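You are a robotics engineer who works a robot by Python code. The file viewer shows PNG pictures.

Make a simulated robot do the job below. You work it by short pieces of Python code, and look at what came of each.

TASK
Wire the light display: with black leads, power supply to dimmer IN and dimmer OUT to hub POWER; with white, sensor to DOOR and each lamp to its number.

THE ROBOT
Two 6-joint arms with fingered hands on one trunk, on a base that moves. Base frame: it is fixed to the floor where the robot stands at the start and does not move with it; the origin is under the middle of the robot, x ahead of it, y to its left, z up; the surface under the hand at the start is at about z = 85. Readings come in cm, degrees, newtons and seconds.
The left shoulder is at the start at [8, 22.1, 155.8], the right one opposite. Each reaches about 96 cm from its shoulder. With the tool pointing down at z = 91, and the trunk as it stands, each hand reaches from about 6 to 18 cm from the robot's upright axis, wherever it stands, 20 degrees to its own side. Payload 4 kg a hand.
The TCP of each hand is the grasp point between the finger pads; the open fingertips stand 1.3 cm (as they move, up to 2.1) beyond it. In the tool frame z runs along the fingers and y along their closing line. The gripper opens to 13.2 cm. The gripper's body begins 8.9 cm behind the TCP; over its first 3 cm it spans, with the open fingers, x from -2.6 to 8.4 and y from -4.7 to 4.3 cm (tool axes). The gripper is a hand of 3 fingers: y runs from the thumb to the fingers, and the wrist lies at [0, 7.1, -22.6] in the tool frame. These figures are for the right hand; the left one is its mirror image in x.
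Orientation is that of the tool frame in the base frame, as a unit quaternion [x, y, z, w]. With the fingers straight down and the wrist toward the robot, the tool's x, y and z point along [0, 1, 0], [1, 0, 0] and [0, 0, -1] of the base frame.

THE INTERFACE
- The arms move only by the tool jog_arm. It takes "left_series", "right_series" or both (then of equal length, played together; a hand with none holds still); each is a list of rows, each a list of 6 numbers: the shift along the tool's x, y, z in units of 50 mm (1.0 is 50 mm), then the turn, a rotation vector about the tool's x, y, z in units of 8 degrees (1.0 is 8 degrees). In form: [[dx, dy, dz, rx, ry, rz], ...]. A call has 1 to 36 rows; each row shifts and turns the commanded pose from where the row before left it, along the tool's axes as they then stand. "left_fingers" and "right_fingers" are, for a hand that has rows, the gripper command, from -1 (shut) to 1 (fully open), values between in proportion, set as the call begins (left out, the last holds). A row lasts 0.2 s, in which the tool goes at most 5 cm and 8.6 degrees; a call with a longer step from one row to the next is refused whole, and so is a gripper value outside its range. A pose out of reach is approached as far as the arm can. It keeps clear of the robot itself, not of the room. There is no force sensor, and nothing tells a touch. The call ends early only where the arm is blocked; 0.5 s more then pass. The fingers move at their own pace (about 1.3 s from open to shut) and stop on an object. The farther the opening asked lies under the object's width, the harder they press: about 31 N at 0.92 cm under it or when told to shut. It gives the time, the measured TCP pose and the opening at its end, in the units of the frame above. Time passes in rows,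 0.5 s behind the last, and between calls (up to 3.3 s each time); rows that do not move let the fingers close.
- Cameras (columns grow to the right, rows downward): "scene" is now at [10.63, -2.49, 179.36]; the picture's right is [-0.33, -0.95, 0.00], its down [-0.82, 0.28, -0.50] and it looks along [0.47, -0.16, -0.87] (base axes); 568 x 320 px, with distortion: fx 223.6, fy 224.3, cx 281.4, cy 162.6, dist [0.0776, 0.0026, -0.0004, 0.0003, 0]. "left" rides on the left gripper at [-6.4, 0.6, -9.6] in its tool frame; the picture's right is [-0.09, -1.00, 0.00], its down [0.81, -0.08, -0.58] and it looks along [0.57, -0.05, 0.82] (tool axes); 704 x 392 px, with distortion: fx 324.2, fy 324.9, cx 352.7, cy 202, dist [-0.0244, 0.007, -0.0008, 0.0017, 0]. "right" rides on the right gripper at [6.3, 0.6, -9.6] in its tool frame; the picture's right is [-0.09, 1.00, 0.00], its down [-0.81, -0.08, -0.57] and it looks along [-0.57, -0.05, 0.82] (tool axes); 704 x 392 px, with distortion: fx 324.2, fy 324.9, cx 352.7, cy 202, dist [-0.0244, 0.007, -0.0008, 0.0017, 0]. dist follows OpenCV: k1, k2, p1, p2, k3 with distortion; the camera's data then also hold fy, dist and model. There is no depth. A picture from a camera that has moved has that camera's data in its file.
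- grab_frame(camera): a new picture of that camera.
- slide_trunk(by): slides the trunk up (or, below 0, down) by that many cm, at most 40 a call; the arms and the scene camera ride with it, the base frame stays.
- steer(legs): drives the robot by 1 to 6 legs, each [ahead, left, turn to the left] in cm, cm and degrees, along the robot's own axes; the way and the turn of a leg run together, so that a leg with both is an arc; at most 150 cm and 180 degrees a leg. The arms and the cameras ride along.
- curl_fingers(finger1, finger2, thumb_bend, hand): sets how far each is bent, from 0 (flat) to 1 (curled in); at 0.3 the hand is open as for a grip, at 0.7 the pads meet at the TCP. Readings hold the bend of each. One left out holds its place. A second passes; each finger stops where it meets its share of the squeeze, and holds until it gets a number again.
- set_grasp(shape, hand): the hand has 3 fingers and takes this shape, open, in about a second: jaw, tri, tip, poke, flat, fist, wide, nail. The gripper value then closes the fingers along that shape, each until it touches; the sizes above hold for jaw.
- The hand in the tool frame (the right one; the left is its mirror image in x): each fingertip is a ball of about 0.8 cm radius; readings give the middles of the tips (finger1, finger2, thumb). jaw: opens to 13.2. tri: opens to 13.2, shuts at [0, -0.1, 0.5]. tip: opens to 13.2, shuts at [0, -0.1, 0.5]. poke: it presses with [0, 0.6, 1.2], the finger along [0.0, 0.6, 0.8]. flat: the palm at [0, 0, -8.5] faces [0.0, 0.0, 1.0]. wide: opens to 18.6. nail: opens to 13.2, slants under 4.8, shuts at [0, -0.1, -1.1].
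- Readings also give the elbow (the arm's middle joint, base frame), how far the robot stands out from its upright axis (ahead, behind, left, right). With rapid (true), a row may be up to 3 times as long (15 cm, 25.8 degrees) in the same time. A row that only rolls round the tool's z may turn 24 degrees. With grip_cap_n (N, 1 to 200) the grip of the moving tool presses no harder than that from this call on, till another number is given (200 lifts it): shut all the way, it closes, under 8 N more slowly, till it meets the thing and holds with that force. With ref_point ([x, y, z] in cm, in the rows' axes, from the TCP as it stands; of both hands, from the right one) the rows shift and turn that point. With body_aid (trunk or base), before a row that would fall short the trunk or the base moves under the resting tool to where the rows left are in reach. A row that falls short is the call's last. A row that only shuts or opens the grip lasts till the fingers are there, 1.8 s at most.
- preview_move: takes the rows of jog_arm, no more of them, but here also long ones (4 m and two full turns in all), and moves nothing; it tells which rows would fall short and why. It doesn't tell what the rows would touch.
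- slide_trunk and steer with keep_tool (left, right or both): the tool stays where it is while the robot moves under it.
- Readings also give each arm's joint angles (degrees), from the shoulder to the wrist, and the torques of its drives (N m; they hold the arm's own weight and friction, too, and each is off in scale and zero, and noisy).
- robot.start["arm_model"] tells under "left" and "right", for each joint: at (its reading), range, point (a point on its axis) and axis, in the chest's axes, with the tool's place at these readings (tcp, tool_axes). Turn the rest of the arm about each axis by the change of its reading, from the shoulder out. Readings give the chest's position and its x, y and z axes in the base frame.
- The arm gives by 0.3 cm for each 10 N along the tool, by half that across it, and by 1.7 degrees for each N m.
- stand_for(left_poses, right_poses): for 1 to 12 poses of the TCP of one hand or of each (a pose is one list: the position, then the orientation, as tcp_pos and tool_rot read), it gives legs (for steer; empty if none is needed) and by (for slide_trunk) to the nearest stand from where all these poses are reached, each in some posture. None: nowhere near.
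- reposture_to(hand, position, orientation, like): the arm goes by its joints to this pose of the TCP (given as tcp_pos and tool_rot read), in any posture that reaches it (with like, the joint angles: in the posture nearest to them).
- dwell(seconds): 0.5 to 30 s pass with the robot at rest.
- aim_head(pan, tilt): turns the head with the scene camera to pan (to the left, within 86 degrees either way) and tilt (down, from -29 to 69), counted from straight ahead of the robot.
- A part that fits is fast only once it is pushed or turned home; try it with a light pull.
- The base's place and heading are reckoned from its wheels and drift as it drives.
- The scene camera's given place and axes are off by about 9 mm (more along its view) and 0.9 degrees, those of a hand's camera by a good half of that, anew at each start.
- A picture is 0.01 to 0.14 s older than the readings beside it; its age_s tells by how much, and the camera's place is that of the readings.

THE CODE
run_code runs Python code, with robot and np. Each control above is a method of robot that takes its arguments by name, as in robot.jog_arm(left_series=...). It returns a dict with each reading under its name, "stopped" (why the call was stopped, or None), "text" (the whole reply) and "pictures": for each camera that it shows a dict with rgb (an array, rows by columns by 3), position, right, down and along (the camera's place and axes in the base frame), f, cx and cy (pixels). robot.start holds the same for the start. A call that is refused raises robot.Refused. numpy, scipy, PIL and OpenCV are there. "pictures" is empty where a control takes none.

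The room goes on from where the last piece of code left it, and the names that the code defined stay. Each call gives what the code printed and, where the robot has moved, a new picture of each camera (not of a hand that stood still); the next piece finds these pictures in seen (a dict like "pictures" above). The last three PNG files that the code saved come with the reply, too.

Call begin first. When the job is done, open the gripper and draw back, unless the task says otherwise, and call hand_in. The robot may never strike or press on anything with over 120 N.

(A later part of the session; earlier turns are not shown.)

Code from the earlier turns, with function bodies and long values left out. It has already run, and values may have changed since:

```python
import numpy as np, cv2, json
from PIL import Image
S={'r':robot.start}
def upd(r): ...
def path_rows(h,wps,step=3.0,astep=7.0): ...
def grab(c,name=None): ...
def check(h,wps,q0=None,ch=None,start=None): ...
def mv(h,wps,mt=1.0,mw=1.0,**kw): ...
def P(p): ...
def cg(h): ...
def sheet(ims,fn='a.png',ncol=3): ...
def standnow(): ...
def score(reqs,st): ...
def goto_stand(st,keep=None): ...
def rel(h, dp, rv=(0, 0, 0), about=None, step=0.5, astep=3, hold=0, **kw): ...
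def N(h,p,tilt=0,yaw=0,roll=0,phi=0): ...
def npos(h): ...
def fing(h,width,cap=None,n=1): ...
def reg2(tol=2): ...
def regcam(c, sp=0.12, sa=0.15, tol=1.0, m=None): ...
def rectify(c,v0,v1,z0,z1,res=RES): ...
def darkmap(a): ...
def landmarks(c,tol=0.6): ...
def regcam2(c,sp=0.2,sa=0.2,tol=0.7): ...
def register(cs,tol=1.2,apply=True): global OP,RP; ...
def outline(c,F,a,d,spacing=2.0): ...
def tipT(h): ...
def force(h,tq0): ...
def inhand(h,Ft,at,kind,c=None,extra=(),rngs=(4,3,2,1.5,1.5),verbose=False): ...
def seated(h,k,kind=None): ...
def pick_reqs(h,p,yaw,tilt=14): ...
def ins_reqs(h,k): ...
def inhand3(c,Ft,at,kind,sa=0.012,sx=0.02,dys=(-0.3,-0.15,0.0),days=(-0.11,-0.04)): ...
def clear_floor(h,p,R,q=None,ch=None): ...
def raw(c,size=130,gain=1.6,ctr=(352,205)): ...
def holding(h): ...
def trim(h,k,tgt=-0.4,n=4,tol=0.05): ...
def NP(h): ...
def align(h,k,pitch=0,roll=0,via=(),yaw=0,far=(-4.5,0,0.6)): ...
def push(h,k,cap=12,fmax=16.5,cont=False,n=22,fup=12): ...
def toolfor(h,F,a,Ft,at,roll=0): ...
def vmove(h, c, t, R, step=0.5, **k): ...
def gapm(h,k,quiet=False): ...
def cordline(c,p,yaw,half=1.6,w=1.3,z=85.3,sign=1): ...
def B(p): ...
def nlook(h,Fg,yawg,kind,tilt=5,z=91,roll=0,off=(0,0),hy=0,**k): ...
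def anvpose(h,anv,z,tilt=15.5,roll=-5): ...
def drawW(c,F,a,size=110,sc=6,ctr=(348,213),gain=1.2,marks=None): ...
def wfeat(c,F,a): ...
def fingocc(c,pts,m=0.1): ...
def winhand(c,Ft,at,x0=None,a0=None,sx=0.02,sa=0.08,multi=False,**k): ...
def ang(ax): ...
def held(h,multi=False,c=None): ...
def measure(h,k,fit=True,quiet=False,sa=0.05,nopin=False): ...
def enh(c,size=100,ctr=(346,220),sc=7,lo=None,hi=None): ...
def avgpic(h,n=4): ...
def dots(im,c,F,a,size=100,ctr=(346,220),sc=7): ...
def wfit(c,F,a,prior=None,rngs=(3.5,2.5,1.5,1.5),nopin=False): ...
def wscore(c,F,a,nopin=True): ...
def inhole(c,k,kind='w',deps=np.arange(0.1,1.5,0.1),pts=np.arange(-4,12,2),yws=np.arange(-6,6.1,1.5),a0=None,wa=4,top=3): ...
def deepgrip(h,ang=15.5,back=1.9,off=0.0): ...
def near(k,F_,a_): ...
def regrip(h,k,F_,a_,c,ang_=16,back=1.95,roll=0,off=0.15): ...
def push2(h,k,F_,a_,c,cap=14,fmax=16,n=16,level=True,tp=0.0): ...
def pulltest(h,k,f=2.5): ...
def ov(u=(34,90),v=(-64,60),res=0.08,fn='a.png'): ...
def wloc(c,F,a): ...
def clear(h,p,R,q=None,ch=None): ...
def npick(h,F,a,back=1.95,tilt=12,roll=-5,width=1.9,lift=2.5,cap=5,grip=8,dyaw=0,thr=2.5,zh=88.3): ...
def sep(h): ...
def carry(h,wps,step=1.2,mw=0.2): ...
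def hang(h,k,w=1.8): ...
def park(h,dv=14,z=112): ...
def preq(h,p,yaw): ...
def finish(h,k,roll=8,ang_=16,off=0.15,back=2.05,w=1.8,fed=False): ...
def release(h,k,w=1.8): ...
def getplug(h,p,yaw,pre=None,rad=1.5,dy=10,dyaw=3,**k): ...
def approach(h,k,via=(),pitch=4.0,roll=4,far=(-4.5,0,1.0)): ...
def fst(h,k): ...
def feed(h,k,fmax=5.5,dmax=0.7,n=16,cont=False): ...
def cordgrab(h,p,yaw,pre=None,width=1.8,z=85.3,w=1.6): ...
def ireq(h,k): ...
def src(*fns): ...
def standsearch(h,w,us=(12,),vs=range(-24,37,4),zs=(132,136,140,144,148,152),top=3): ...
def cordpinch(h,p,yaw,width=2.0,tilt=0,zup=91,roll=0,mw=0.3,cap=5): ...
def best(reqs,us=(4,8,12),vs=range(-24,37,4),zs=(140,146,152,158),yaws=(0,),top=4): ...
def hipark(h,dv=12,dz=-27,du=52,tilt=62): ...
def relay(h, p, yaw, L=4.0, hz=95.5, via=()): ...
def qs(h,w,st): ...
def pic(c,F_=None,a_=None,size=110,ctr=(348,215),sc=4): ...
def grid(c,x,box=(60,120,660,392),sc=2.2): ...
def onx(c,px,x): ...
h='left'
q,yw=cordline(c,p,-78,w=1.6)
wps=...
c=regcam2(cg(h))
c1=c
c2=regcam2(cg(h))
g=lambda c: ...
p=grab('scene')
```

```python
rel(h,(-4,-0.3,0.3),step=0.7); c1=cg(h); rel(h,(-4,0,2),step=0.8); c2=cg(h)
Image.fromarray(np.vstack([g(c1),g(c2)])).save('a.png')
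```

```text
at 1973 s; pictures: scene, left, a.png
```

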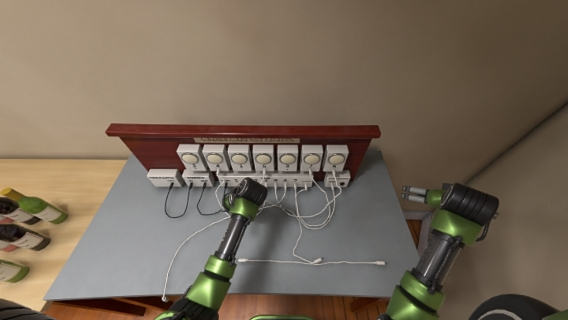

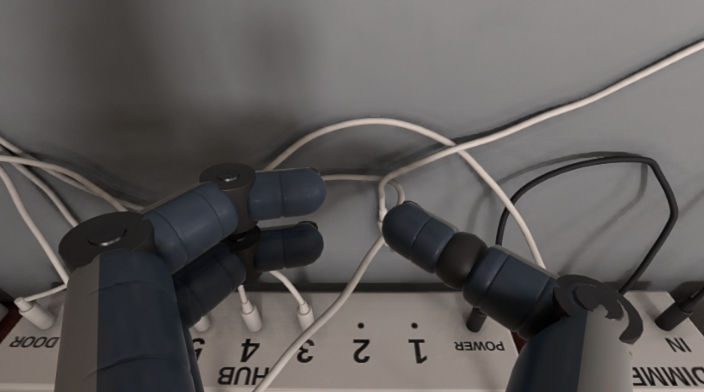

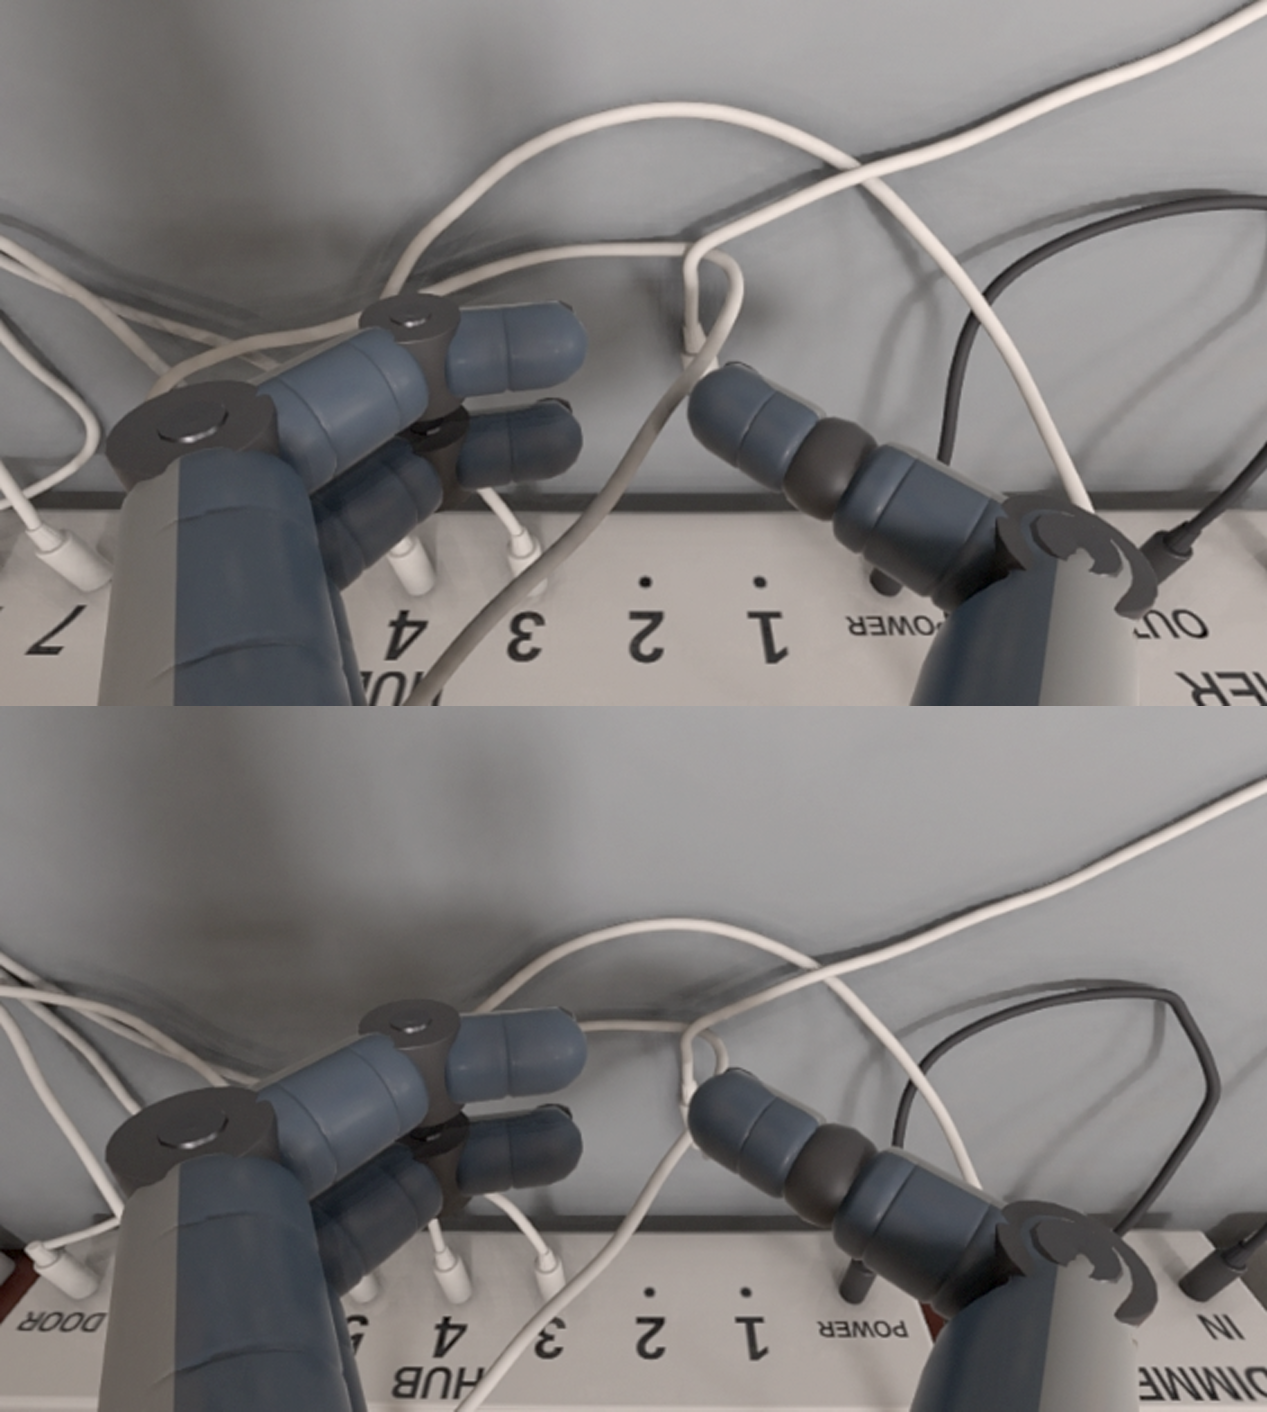

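```python
rel(h,(-3,4,8),step=2); park(h,dv=30,z=114); ov(u=(30,86),v=(-30,44),res=0.045)
```

```text
at 1978 s; pictures: scene, left, a.png
```

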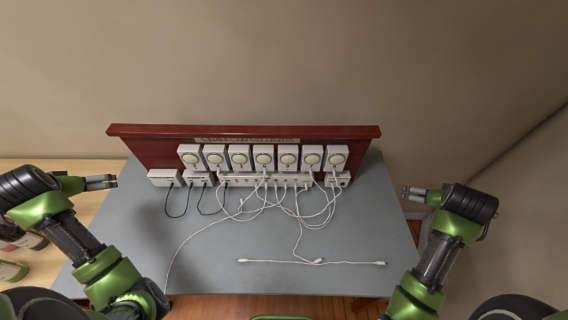

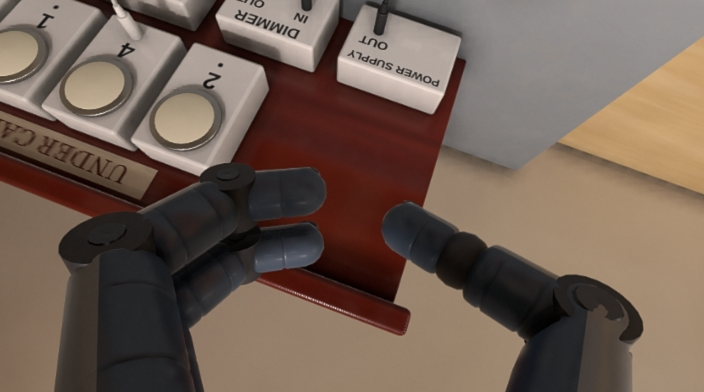

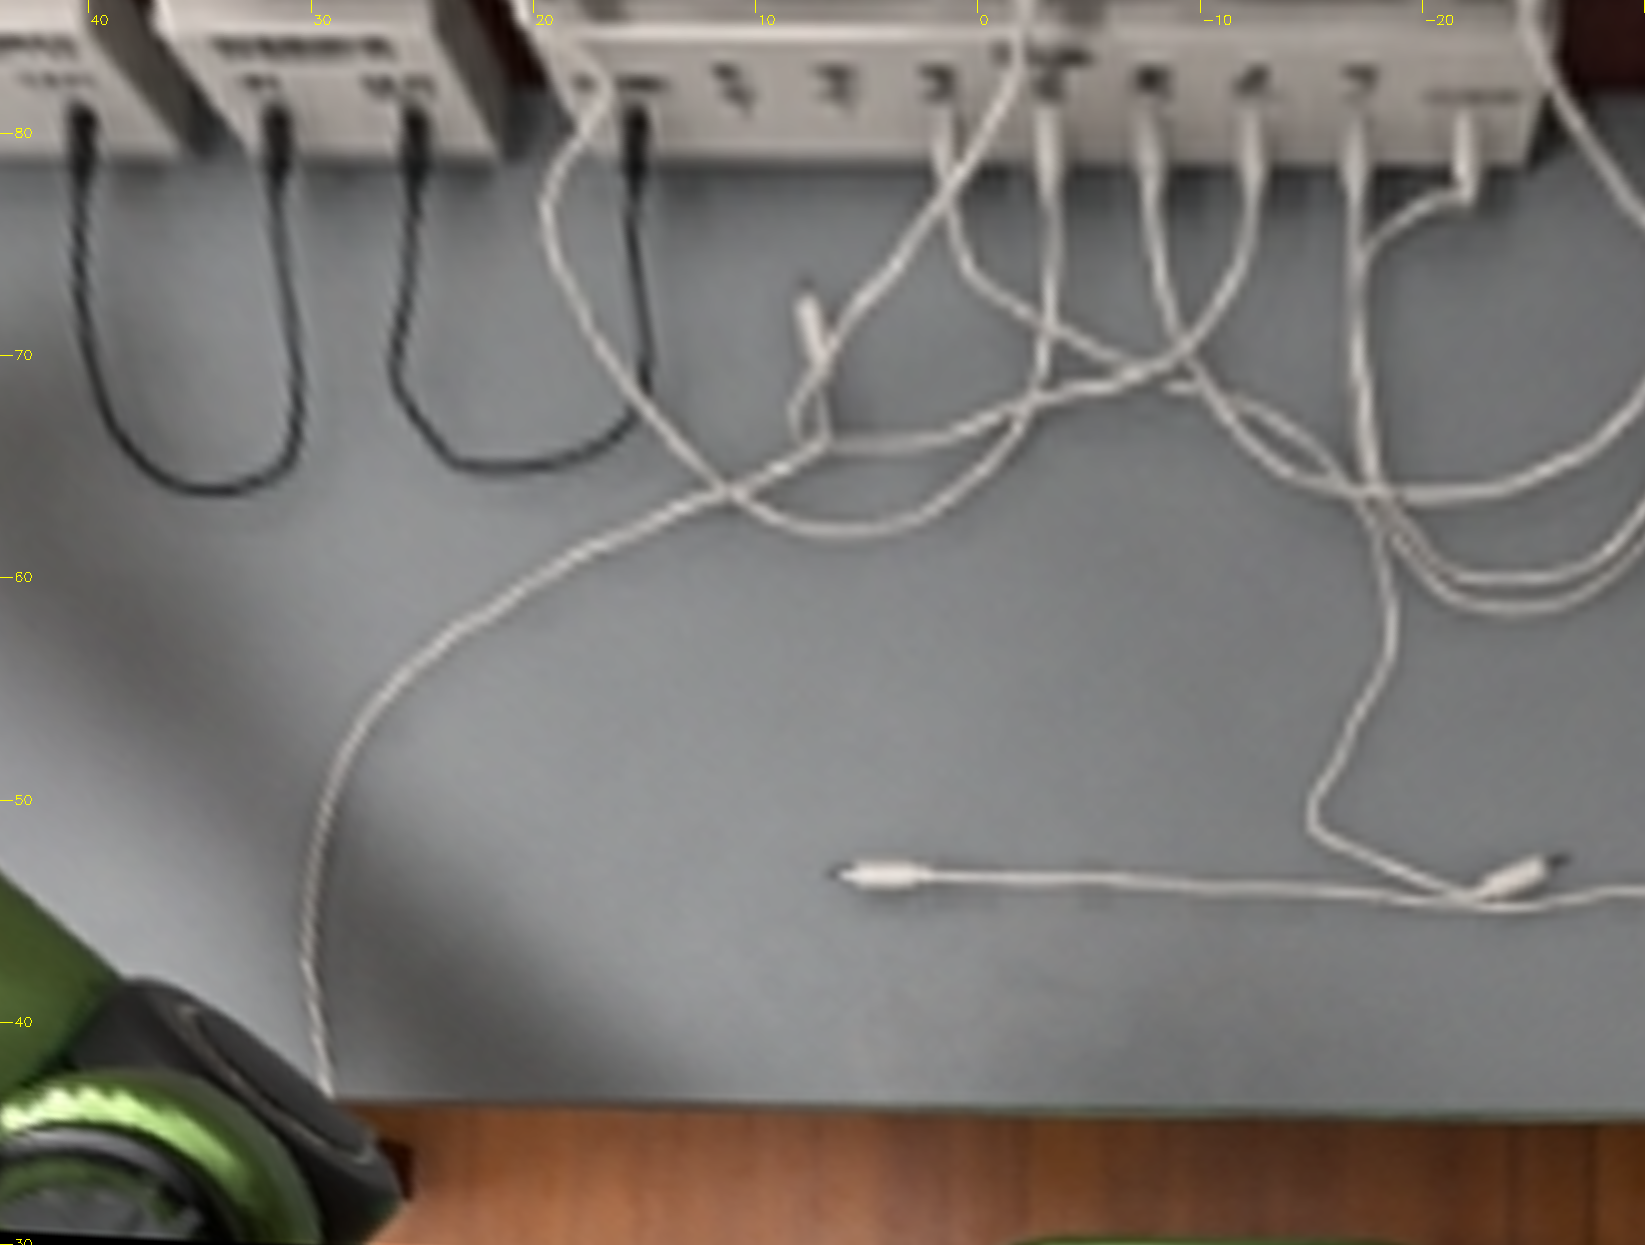

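```python
h='left'
r1=[(h,N(h,(42,30.2,86),2,-3)),(h,N(h,(42,30.2,92),3,-3)),(h,N(h,(44,34,99),8,-20)),(h,N(h,(49,56,98),6,-45)),(h,N(h,(50,50,87),3,-55))]
r2=[(h,N(h,(61,19,86),2,-65)),(h,N(h,(58,9,97),6,-40)),(h,N(h,(68,8,96),8,-20)),(h,N(h,(66,8,87),4,-20))]
print(best(r1,us=(8,11.5),vs=(8,14,20,26),zs=(150,155,160)))
print(best(r2,us=(8,11.5),vs=(2,8,14,20,26),zs=(150,155,160)))
print(best(r1+r2,us=(8,11.5),vs=(8,14,20,26),zs=(150,155,160)))
```

```text
[(13, (8, 20, 160, 0)), (11, (11.5, 20, 160, 0)), (10, (8, 14, 160, 0)), (9, (8, 26, 160, 0))]
[(26, (11.5, 2, 155, 0)), (23, (8, 2, 150, 0)), (21, (8, 8, 150, 0)), (20, (11.5, 8, 155, 0))]
[(6, (8, 14, 150, 0)), (4, (11.5, 14, 150, 0)), (-2, (8, 8, 155, 0)), (-3, (8, 8, 150, 0))]
at 1978 s; pictures: none, as the robot has not moved
```

```python
park(h,dv=10,z=114); goto_stand((11,19,158,0)); register([cg('right')],tol=1.5); print(score(r1,standnow()))
mv(h,[N(h,(46,36,103),18,-10),N(h,(42.5,30.5,93),3,-5)],fing=-1+2.3/6.6,grip_cap_n=30,quiet=True); c=cg(h); q,yw=cordline(c,(42,30.2),-3,w=2.0)
```

```text
stand [ 10.91  17.83 157.73   0.42] [52.1, 29.0, 42.2, 51.0]
register n [17] d [ 0.25 -0.13 -0.07  0.31] rms 0.12
10.357369106783665
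cord at [42.04 30.92 85.3 ] yaw 6.3 res 0.08 contrast 54
at 1989 s; pictures: scene, right, left
```

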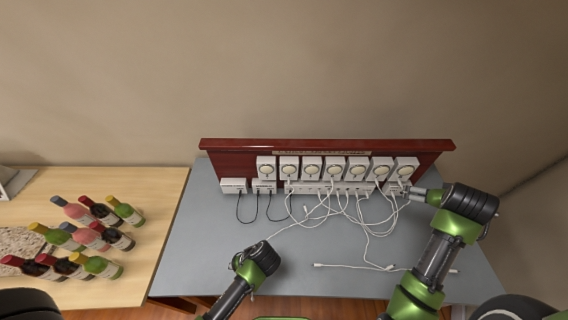

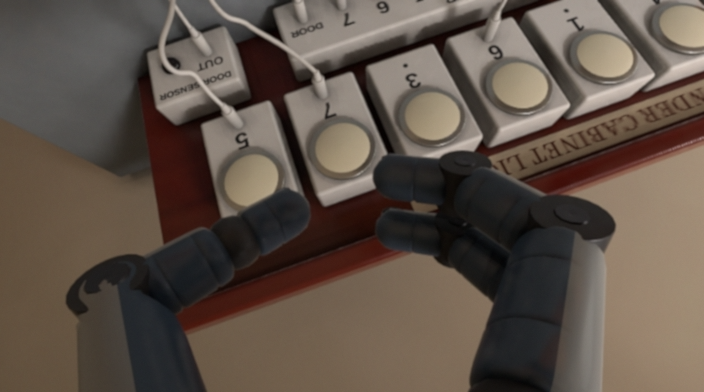

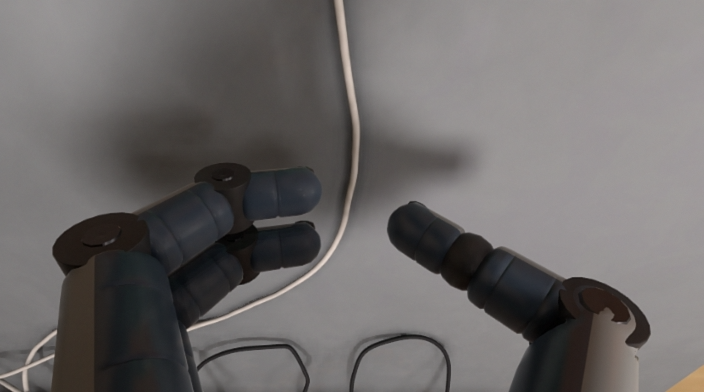

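```python
cordpinch(h,q,0,width=1.7,tilt=2,zup=90); fing(h,0,cap=10)
wps=[N(h,(44,32,94),5,-12),N(h,(46,36,99),8,-25),N(h,(49,44,99),8,-38)]; print(check(h,wps))
mv(h,wps,step=1.0,quiet=True); ov(u=(30,86),v=(-20,64),res=0.06)
```

```text
touch 3 [42.1  31.18 85.95] 2.2
0.0 [[-1.2, 0.4, -0.99], [1.3, 0.34, -0.97], [0.0, -0.55, -1.19]]
{'margin': 15.1, 'jump': 11.1, 'err': 0.0, 'minq6': 66, 'table': 3.56, 'wall': 25.56, 'q': array([  -1.6,  -22. ,    0. ,  115.8,  -29.8,  -65.5, -118. ])}
at 2003 s; pictures: scene, left, a.png
```

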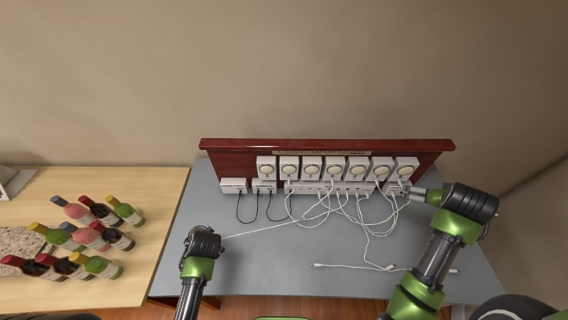

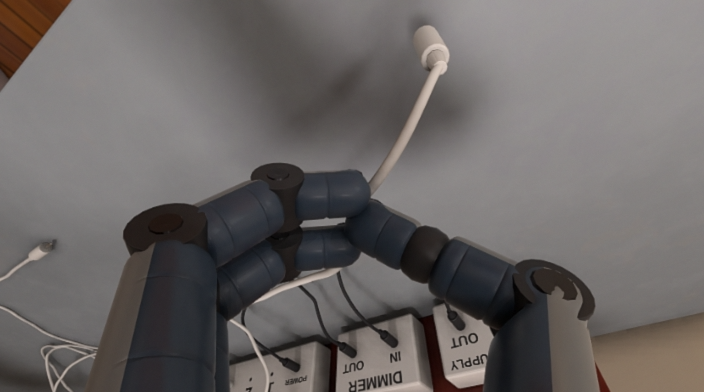

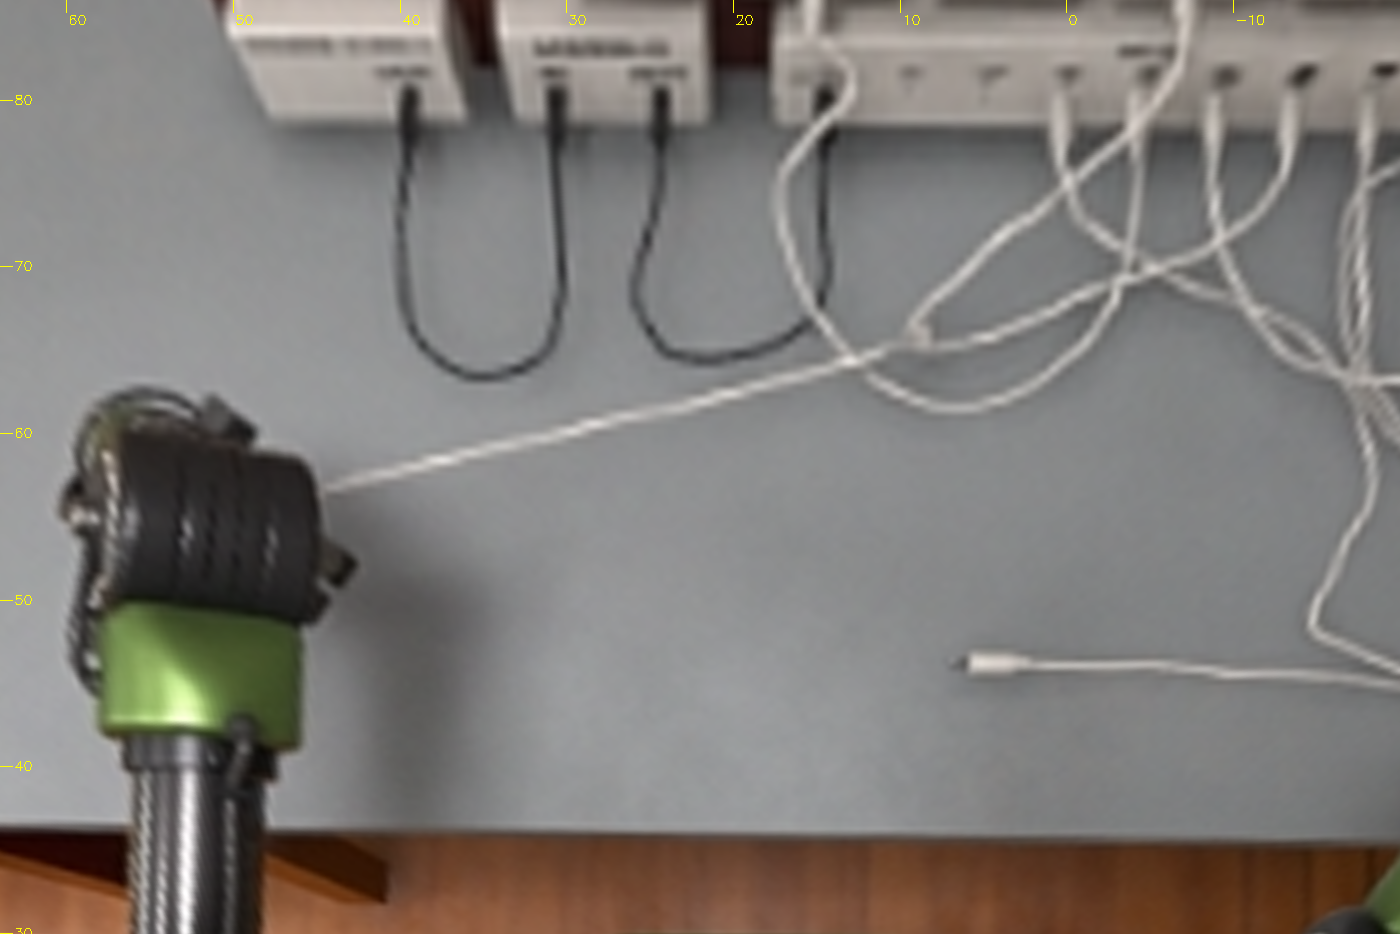

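```python
ims=[]; rel(h,(-0.15,0.35,0)); tq0=np.array(S['r'][h+'_joint torques'])
for i in range(6):
    rel(h,(-0.4,0.95,0.1),step=0.5); f_=force(h,tq0); p=grab('scene'); ims.append(cv2.resize(p['rgb'][175:245,280:370],None,fx=6,fy=6,interpolation=cv2.INTER_CUBIC)); print(npos(h),f_.round(1))
    if np.linalg.norm(f_[:2])>3: break
sheet(ims,'a.png',3)
```

```text
[48.34 45.26 99.22] [ 1.   0.2 -1.4]
[47.96 46.18 99.32] [ 1.3  1.2 -1.1]
[47.61 47.13 99.42] [ 1.5  1.3 -2.1]
[47.26 48.07 99.57] [ 0.6  1.5 -2.3]
[46.91 49.04 99.68] [ 1.1  1.3 -1.1]
[46.41 49.94 99.84] [-0.7  1.   0.6]
at 2012 s; pictures: scene, left, a.png
```

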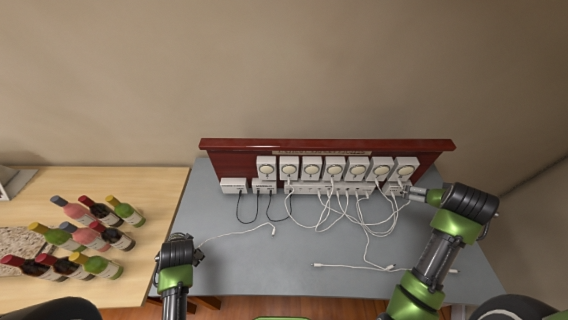

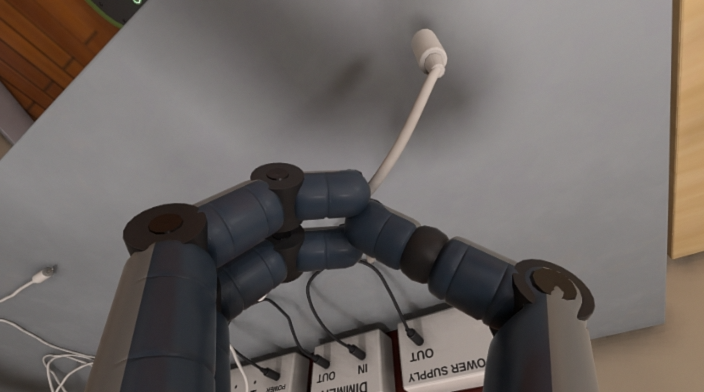

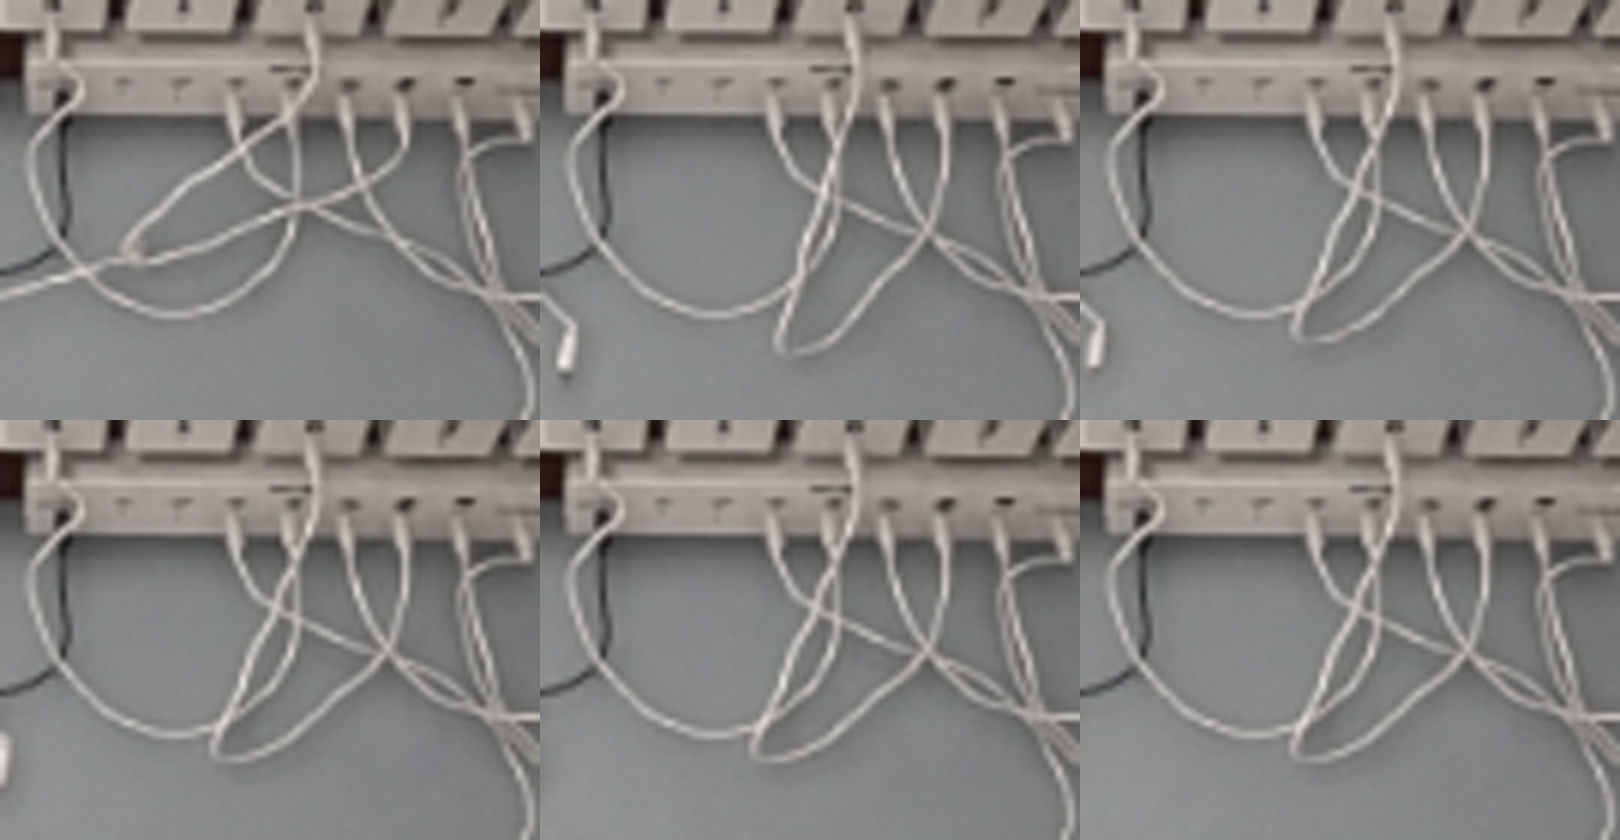

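```python
ov(u=(30,86),v=(-20,64),res=0.06)
h='right'
wps=[N(h,(54,-5,108),25,40),N(h,(58,20,100),10,85),N(h,(59.5,26,93),3,95)]; print(check(h,wps),check(h,wps+[N(h,(59.5,26,86),2,95),N(h,(54,12,94),3,88),N(h,(52,-5,87),2,75)]))
print(P(np.array(S['r']['left_elbow'])))
```

```text
{'margin': 18.7, 'jump': 6.6, 'err': 0.0, 'minq6': 51, 'table': 7.02, 'wall': 12.4, 'q': array([ -38.9,    9.9,    0. ,   74.3,  -24.7,  -51. , -135. ])} {'margin': 13.7, 'jump': 9.4, 'err': 0.0, 'minq6': 37, 'table': 0.04, 'wall': 12.4, 'q': array([   1.4,  -14.4,    0. ,   89.9,  -12.2,  -36.8, -158.3])}
[  6.26  37.53 122.41]
at 2012 s; pictures: a.png
```

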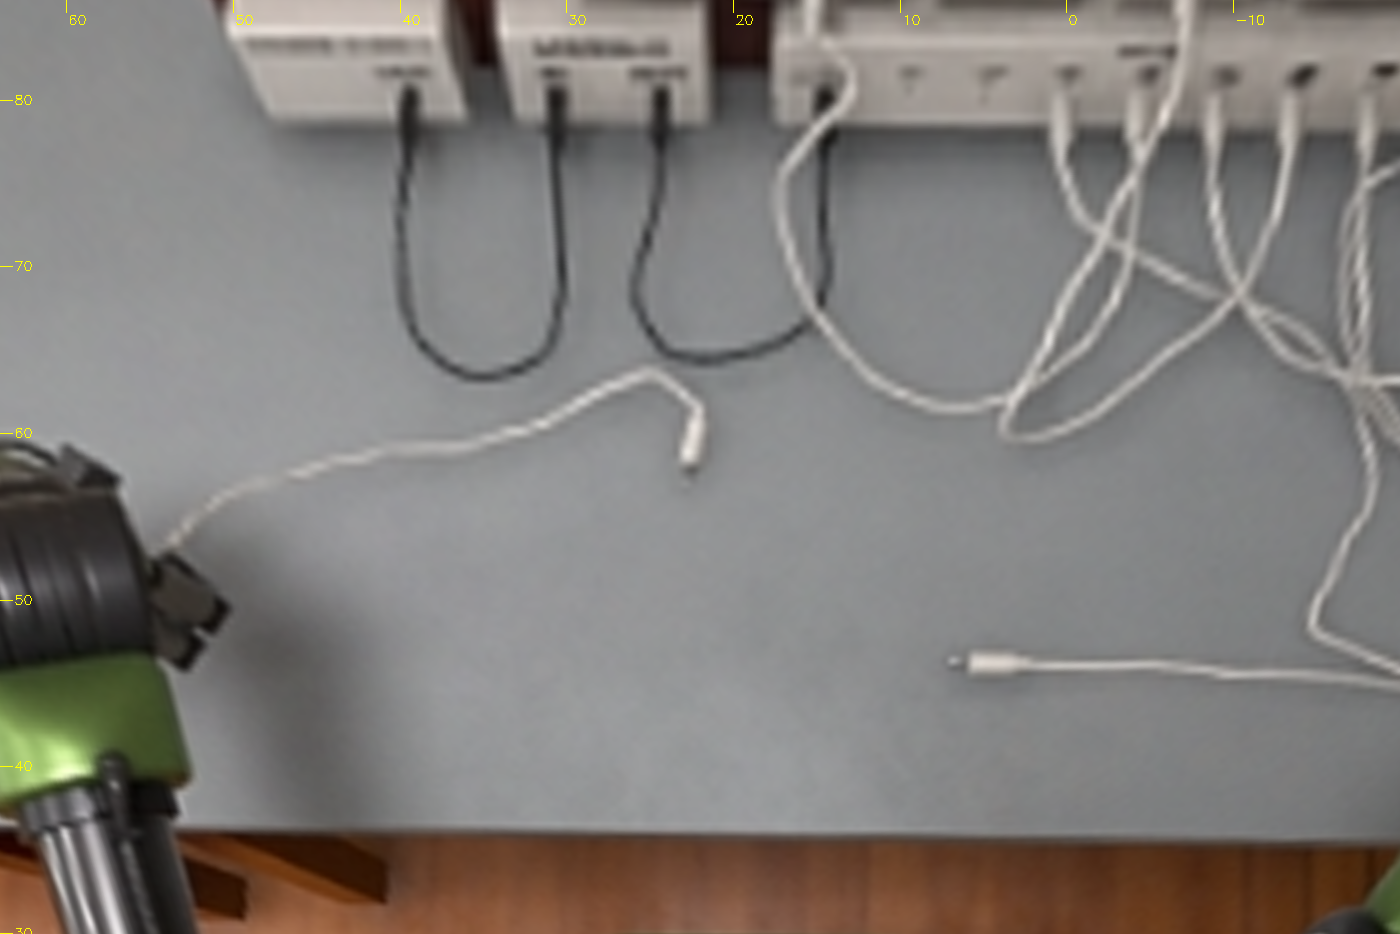

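```python
wps=[N('left',(41,57,100),8,-38)]; print(check('left',wps)); mv('left',wps,step=0.8,quiet=True); ov(u=(34,80),v=(0,64),res=0.05)
```

```text
{'margin': 10.2, 'jump': 10.4, 'err': 0.0, 'minq6': 53, 'table': 13.8, 'wall': 31.39, 'q': array([  37.8,  -28. ,    0. ,  121.3,   -4. ,  -53. , -161.8])}
left pinch at [44.84 52.13 98.09] err [ 4.13 -5.1  -0.27] ang 0.3 q [20, -27, 0, 120, -18, -56, -140]
at 2013 s; pictures: scene, left, a.png
```

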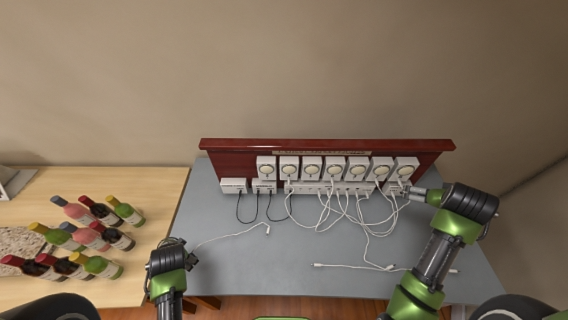

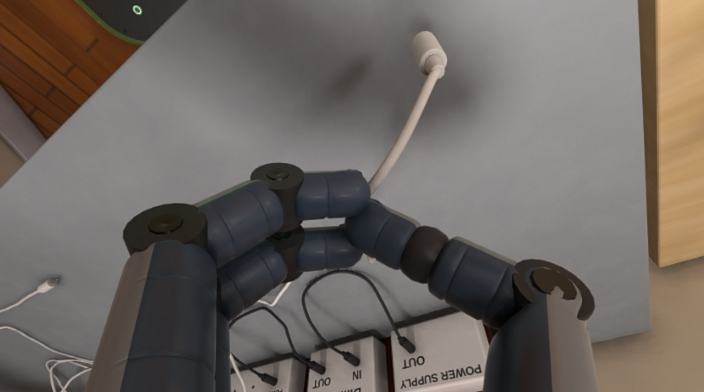

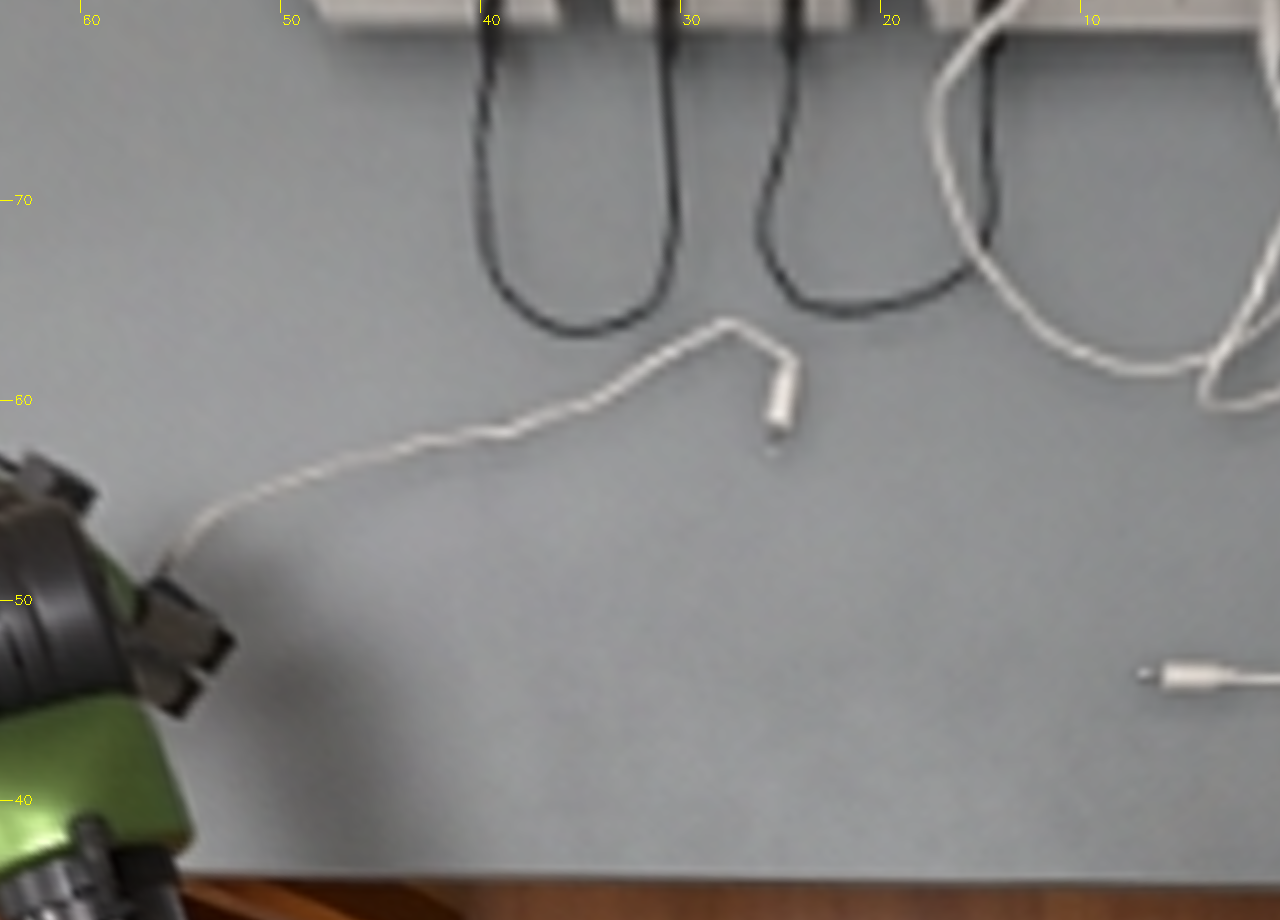

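```python
print(S['r']['stopped']); print(S['r']['text'][:400]); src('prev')
for p in [(47,60,104),(46,58,108),(48,62,102)]:
    w=[N('left',p,12,-32)]; print(p,check('left',w)); print(robot.preview_move(left_series=path_rows('left',w,3,7))['text'][:300])
```

```text
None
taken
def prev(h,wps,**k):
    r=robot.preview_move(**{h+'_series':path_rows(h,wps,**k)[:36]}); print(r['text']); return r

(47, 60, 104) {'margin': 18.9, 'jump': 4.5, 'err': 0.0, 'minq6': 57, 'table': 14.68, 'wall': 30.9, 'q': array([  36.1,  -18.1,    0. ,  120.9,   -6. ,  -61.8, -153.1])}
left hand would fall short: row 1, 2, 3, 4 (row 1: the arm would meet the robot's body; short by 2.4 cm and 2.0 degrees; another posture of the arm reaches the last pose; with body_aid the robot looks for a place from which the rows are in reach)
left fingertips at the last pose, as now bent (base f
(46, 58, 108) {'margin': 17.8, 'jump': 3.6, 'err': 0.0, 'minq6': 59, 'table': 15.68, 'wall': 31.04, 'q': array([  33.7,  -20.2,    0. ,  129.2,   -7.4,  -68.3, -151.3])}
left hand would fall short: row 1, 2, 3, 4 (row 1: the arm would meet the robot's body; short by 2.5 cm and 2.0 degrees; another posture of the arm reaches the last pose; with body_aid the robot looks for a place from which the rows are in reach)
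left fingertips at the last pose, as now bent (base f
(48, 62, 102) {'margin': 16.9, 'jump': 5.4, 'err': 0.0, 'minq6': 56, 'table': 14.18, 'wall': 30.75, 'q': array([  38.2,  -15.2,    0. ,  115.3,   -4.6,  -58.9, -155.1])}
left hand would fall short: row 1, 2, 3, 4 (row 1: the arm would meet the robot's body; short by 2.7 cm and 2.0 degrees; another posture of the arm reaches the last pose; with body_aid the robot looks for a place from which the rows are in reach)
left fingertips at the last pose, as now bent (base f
at 2013 s; pictures: scene
```

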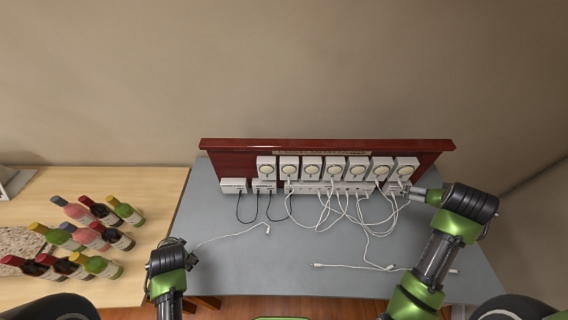

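```python
s=standnow(); goto_stand((s[0]-6,s[1]+4,s[2],s[3])); register([cg('right')],tol=1.5); print(npos('left')); ov(u=(34,80),v=(0,64),res=0.05)
```

```text
stand [  4.93  22.71 157.69   0.13] [51.8, 29.0, 39.5, 50.8]
register n [21] d [-0.04  0.11 -0.04  0.07] rms 0.09
[39.25 55.74 99.56]
at 2016 s; pictures: scene, right, left, a.png
```

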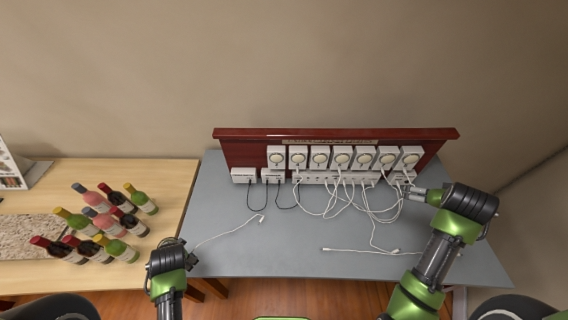

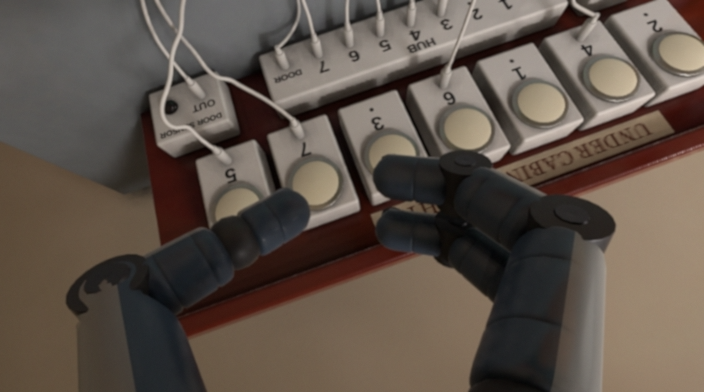

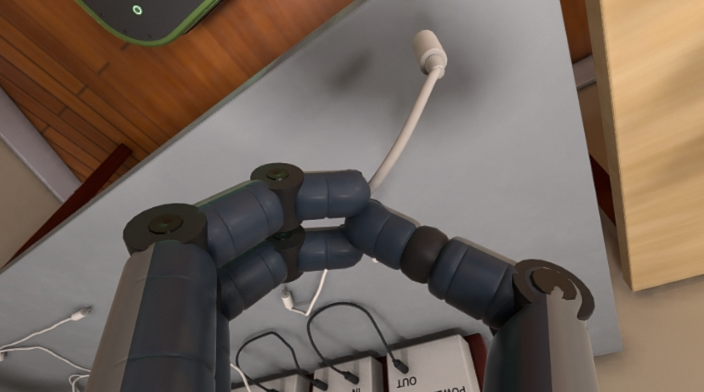

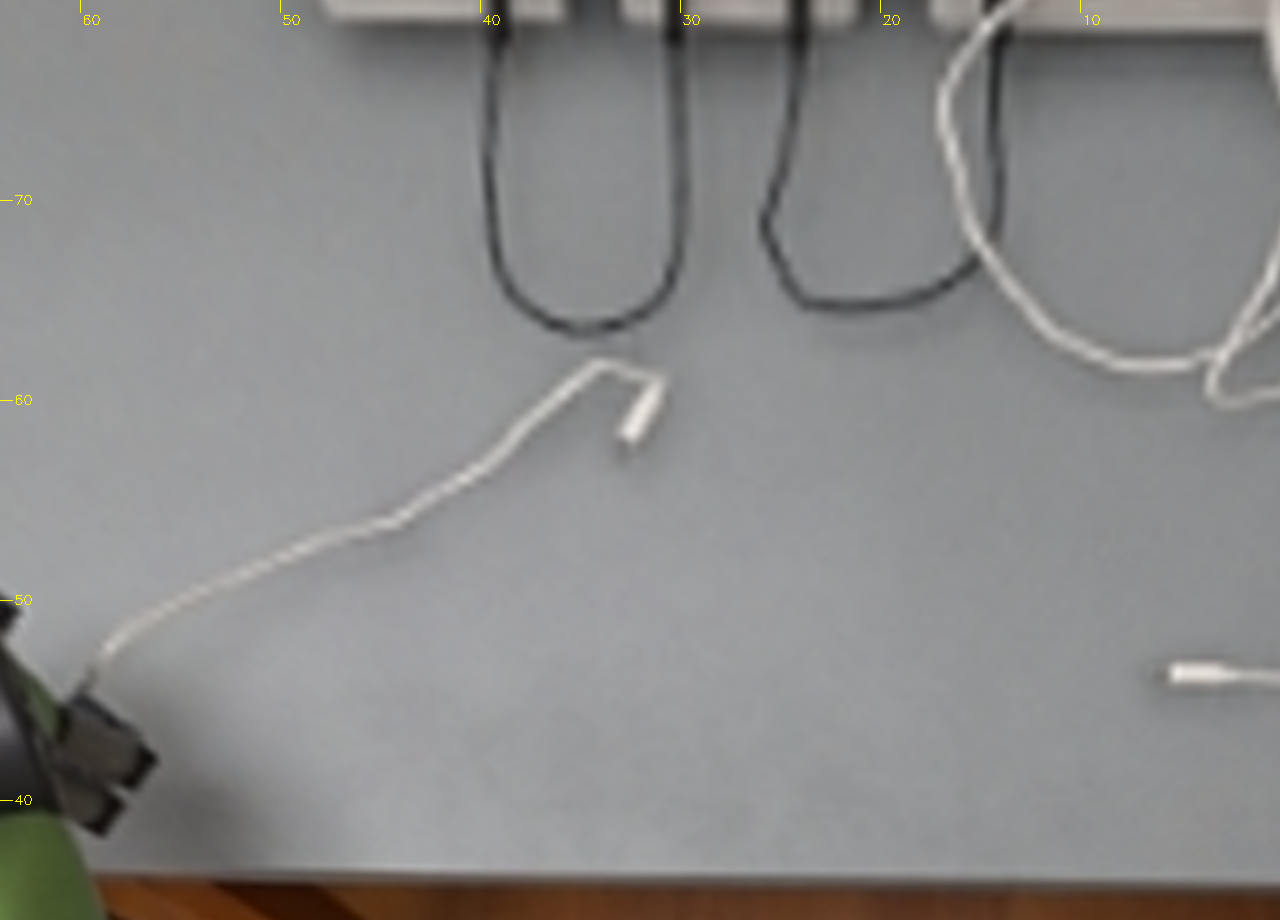

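```python
h='left'
for yw,tl in ((-40,20),(-40,35),(-70,10),(-70,25),(-90,15)):
    print(yw,tl,best([(h,N(h,(69,7.5,131),tl,yw))],us=(5,11),vs=(-8,0,8,16),zs=(158,164,170),top=3),best([(h,N(h,(69,7.5,131),tl,yw)),(h,N(h,(50,38,87),3,-50))],us=(5,11),vs=(-8,0,8,16),zs=(152,158,164),top=3))
print(robot.start['text'][:1500])
```

```text
-40 20 [(30, (5, -8, 170, 0)), (27, (5, 0, 170, 0)), (26, (11, -8, 170, 0))] [(19, (5, 16, 164, 0)), (19, (5, 8, 164, 0)), (19, (5, 0, 164, 0))]
-40 35 [(40, (5, 0, 170, 0)), (38, (5, 8, 170, 0)), (38, (5, -8, 170, 0))] [(29, (5, 16, 164, 0)), (25, (5, 8, 164, 0)), (24, (11, 16, 164, 0))]
-70 10 [(33, (5, 16, 170, 0)), (32, (5, 8, 170, 0)), (28, (5, 0, 170, 0))] [(26, (5, 16, 164, 0)), (25, (5, 8, 164, 0)), (20, (11, 16, 164, 0))]
-70 25 [(42, (5, 16, 170, 0)), (40, (5, 8, 170, 0)), (37, (11, 16, 170, 0))] [(33, (5, 16, 164, 0)), (28, (11, 16, 164, 0)), (26, (5, 16, 158, 0))]
-90 15 [(26, (11, 16, 170, 0)), (25, (11, 16, 164, 0)), (24, (5, 16, 170, 0))] [(25, (11, 16, 164, 0)), (23, (5, 16, 164, 0)), (22, (5, 16, 158, 0))]
time: 0.0
left_tcp_pos: [68.48, 3.01, 115.33]
left_tool_rot: [0.707, 0.707, 0.0, 0.0]
left_width: 13.18
left_shape: jaw
left_bend: [0.3, 0.3, 0.3]
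left_fingertips: [[-1.26, 7.43, 0.58], [1.26, 7.38, 0.51], [-0.02, -7.55, 0.34]]
left_joint angles: [-15.8, 75.4, 0.0, 0.6, 11.1, -114.3, 16.9]
left_joint torques: [0.11, 25.49, -0.4, 5.53, 0.1, -0.36, 0.03]
left_elbow: [43.73, 12.1, 150.1]
right_tcp_pos: [60.1, -22.14, 94.31]
right_tool_rot: [0.708, 0.707, 0.0, 0.0]
right_width: 13.18
right_shape: jaw
right_bend: [0.3, 0.3, 0.3]
right_fingertips: [[1.2, 7.38, 0.5], [-1.23, 7.37, 0.5], [0.0, -7.53, 0.37]]
right_joint angles: [0.0, 38.7, 0.0, 37.5, 0.0, -116.0, 0.0]
right_joint torques: [0.59, 17.63, 0.2, 7.59, 0.16, -0.34, -0.08]
right_elbow: [34.58, -22.25, 128.97]
trunk travel left (down, up): [-81.1, 2.9]
robot x, y, heading: [-0.09, -0.06, -0.1]
stands out: [81.6, 29.0, 30.8, 29.3]
chest position: [0.54, -0.04, 155.81]
chest axes: [[1.0, 0.0, -0.004], [0.0, 1.0, 0.0006], [0.004, -0.0006, 1.0]]
head pan, tilt: [-19.0, 59.9]
at 2016 s; pictures: none, as the robot has not moved
```

```python
wps=[N(h,(45,48,108),12,-42),N(h,(50,38,122),18,-50),N(h,(52,34,132),22,-55)]; print(check(h,wps),check(h,wps+[N(h,(67,11,131),22,-55)])); r=robot.preview_move(left_series=path_rows(h,wps,3,7)); print(r['text'][:200])
mv(h,wps,step=1.3,quiet=True); upd(robot.dwell(seconds=3)); print(npos(h))
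p=grab('scene'); Image.fromarray(p['rgb'][120:300,120:340]).resize((1100,900),Image.LANCZOS).save('a.png')
```

```text
{'margin': 2.1, 'jump': 4.6, 'err': 0.0, 'minq6': 60, 'table': 15.14, 'wall': 25.87, 'q': array([ -16.1,   14. ,    0. ,  141.6,  -20.2, -112.9, -136.1])} {'margin': 2.1, 'jump': 6.0, 'err': 0.0, 'minq6': 60, 'table': 15.14, 'wall': 16.15, 'q': array([ -35.4,   38.4,    0. ,   93.7,  -30.8,  -96.7, -115.1])}
every row is in reach
left fingertips at the last pose, as now bent (base frame): [[59.4, 14.2, 131.6], [59.9, 12.1, 132.6], [60.5, 13.4, 132.2]]
[ 52.04  34.05 132.16]
at 2028 s; pictures: scene, left, a.png
```

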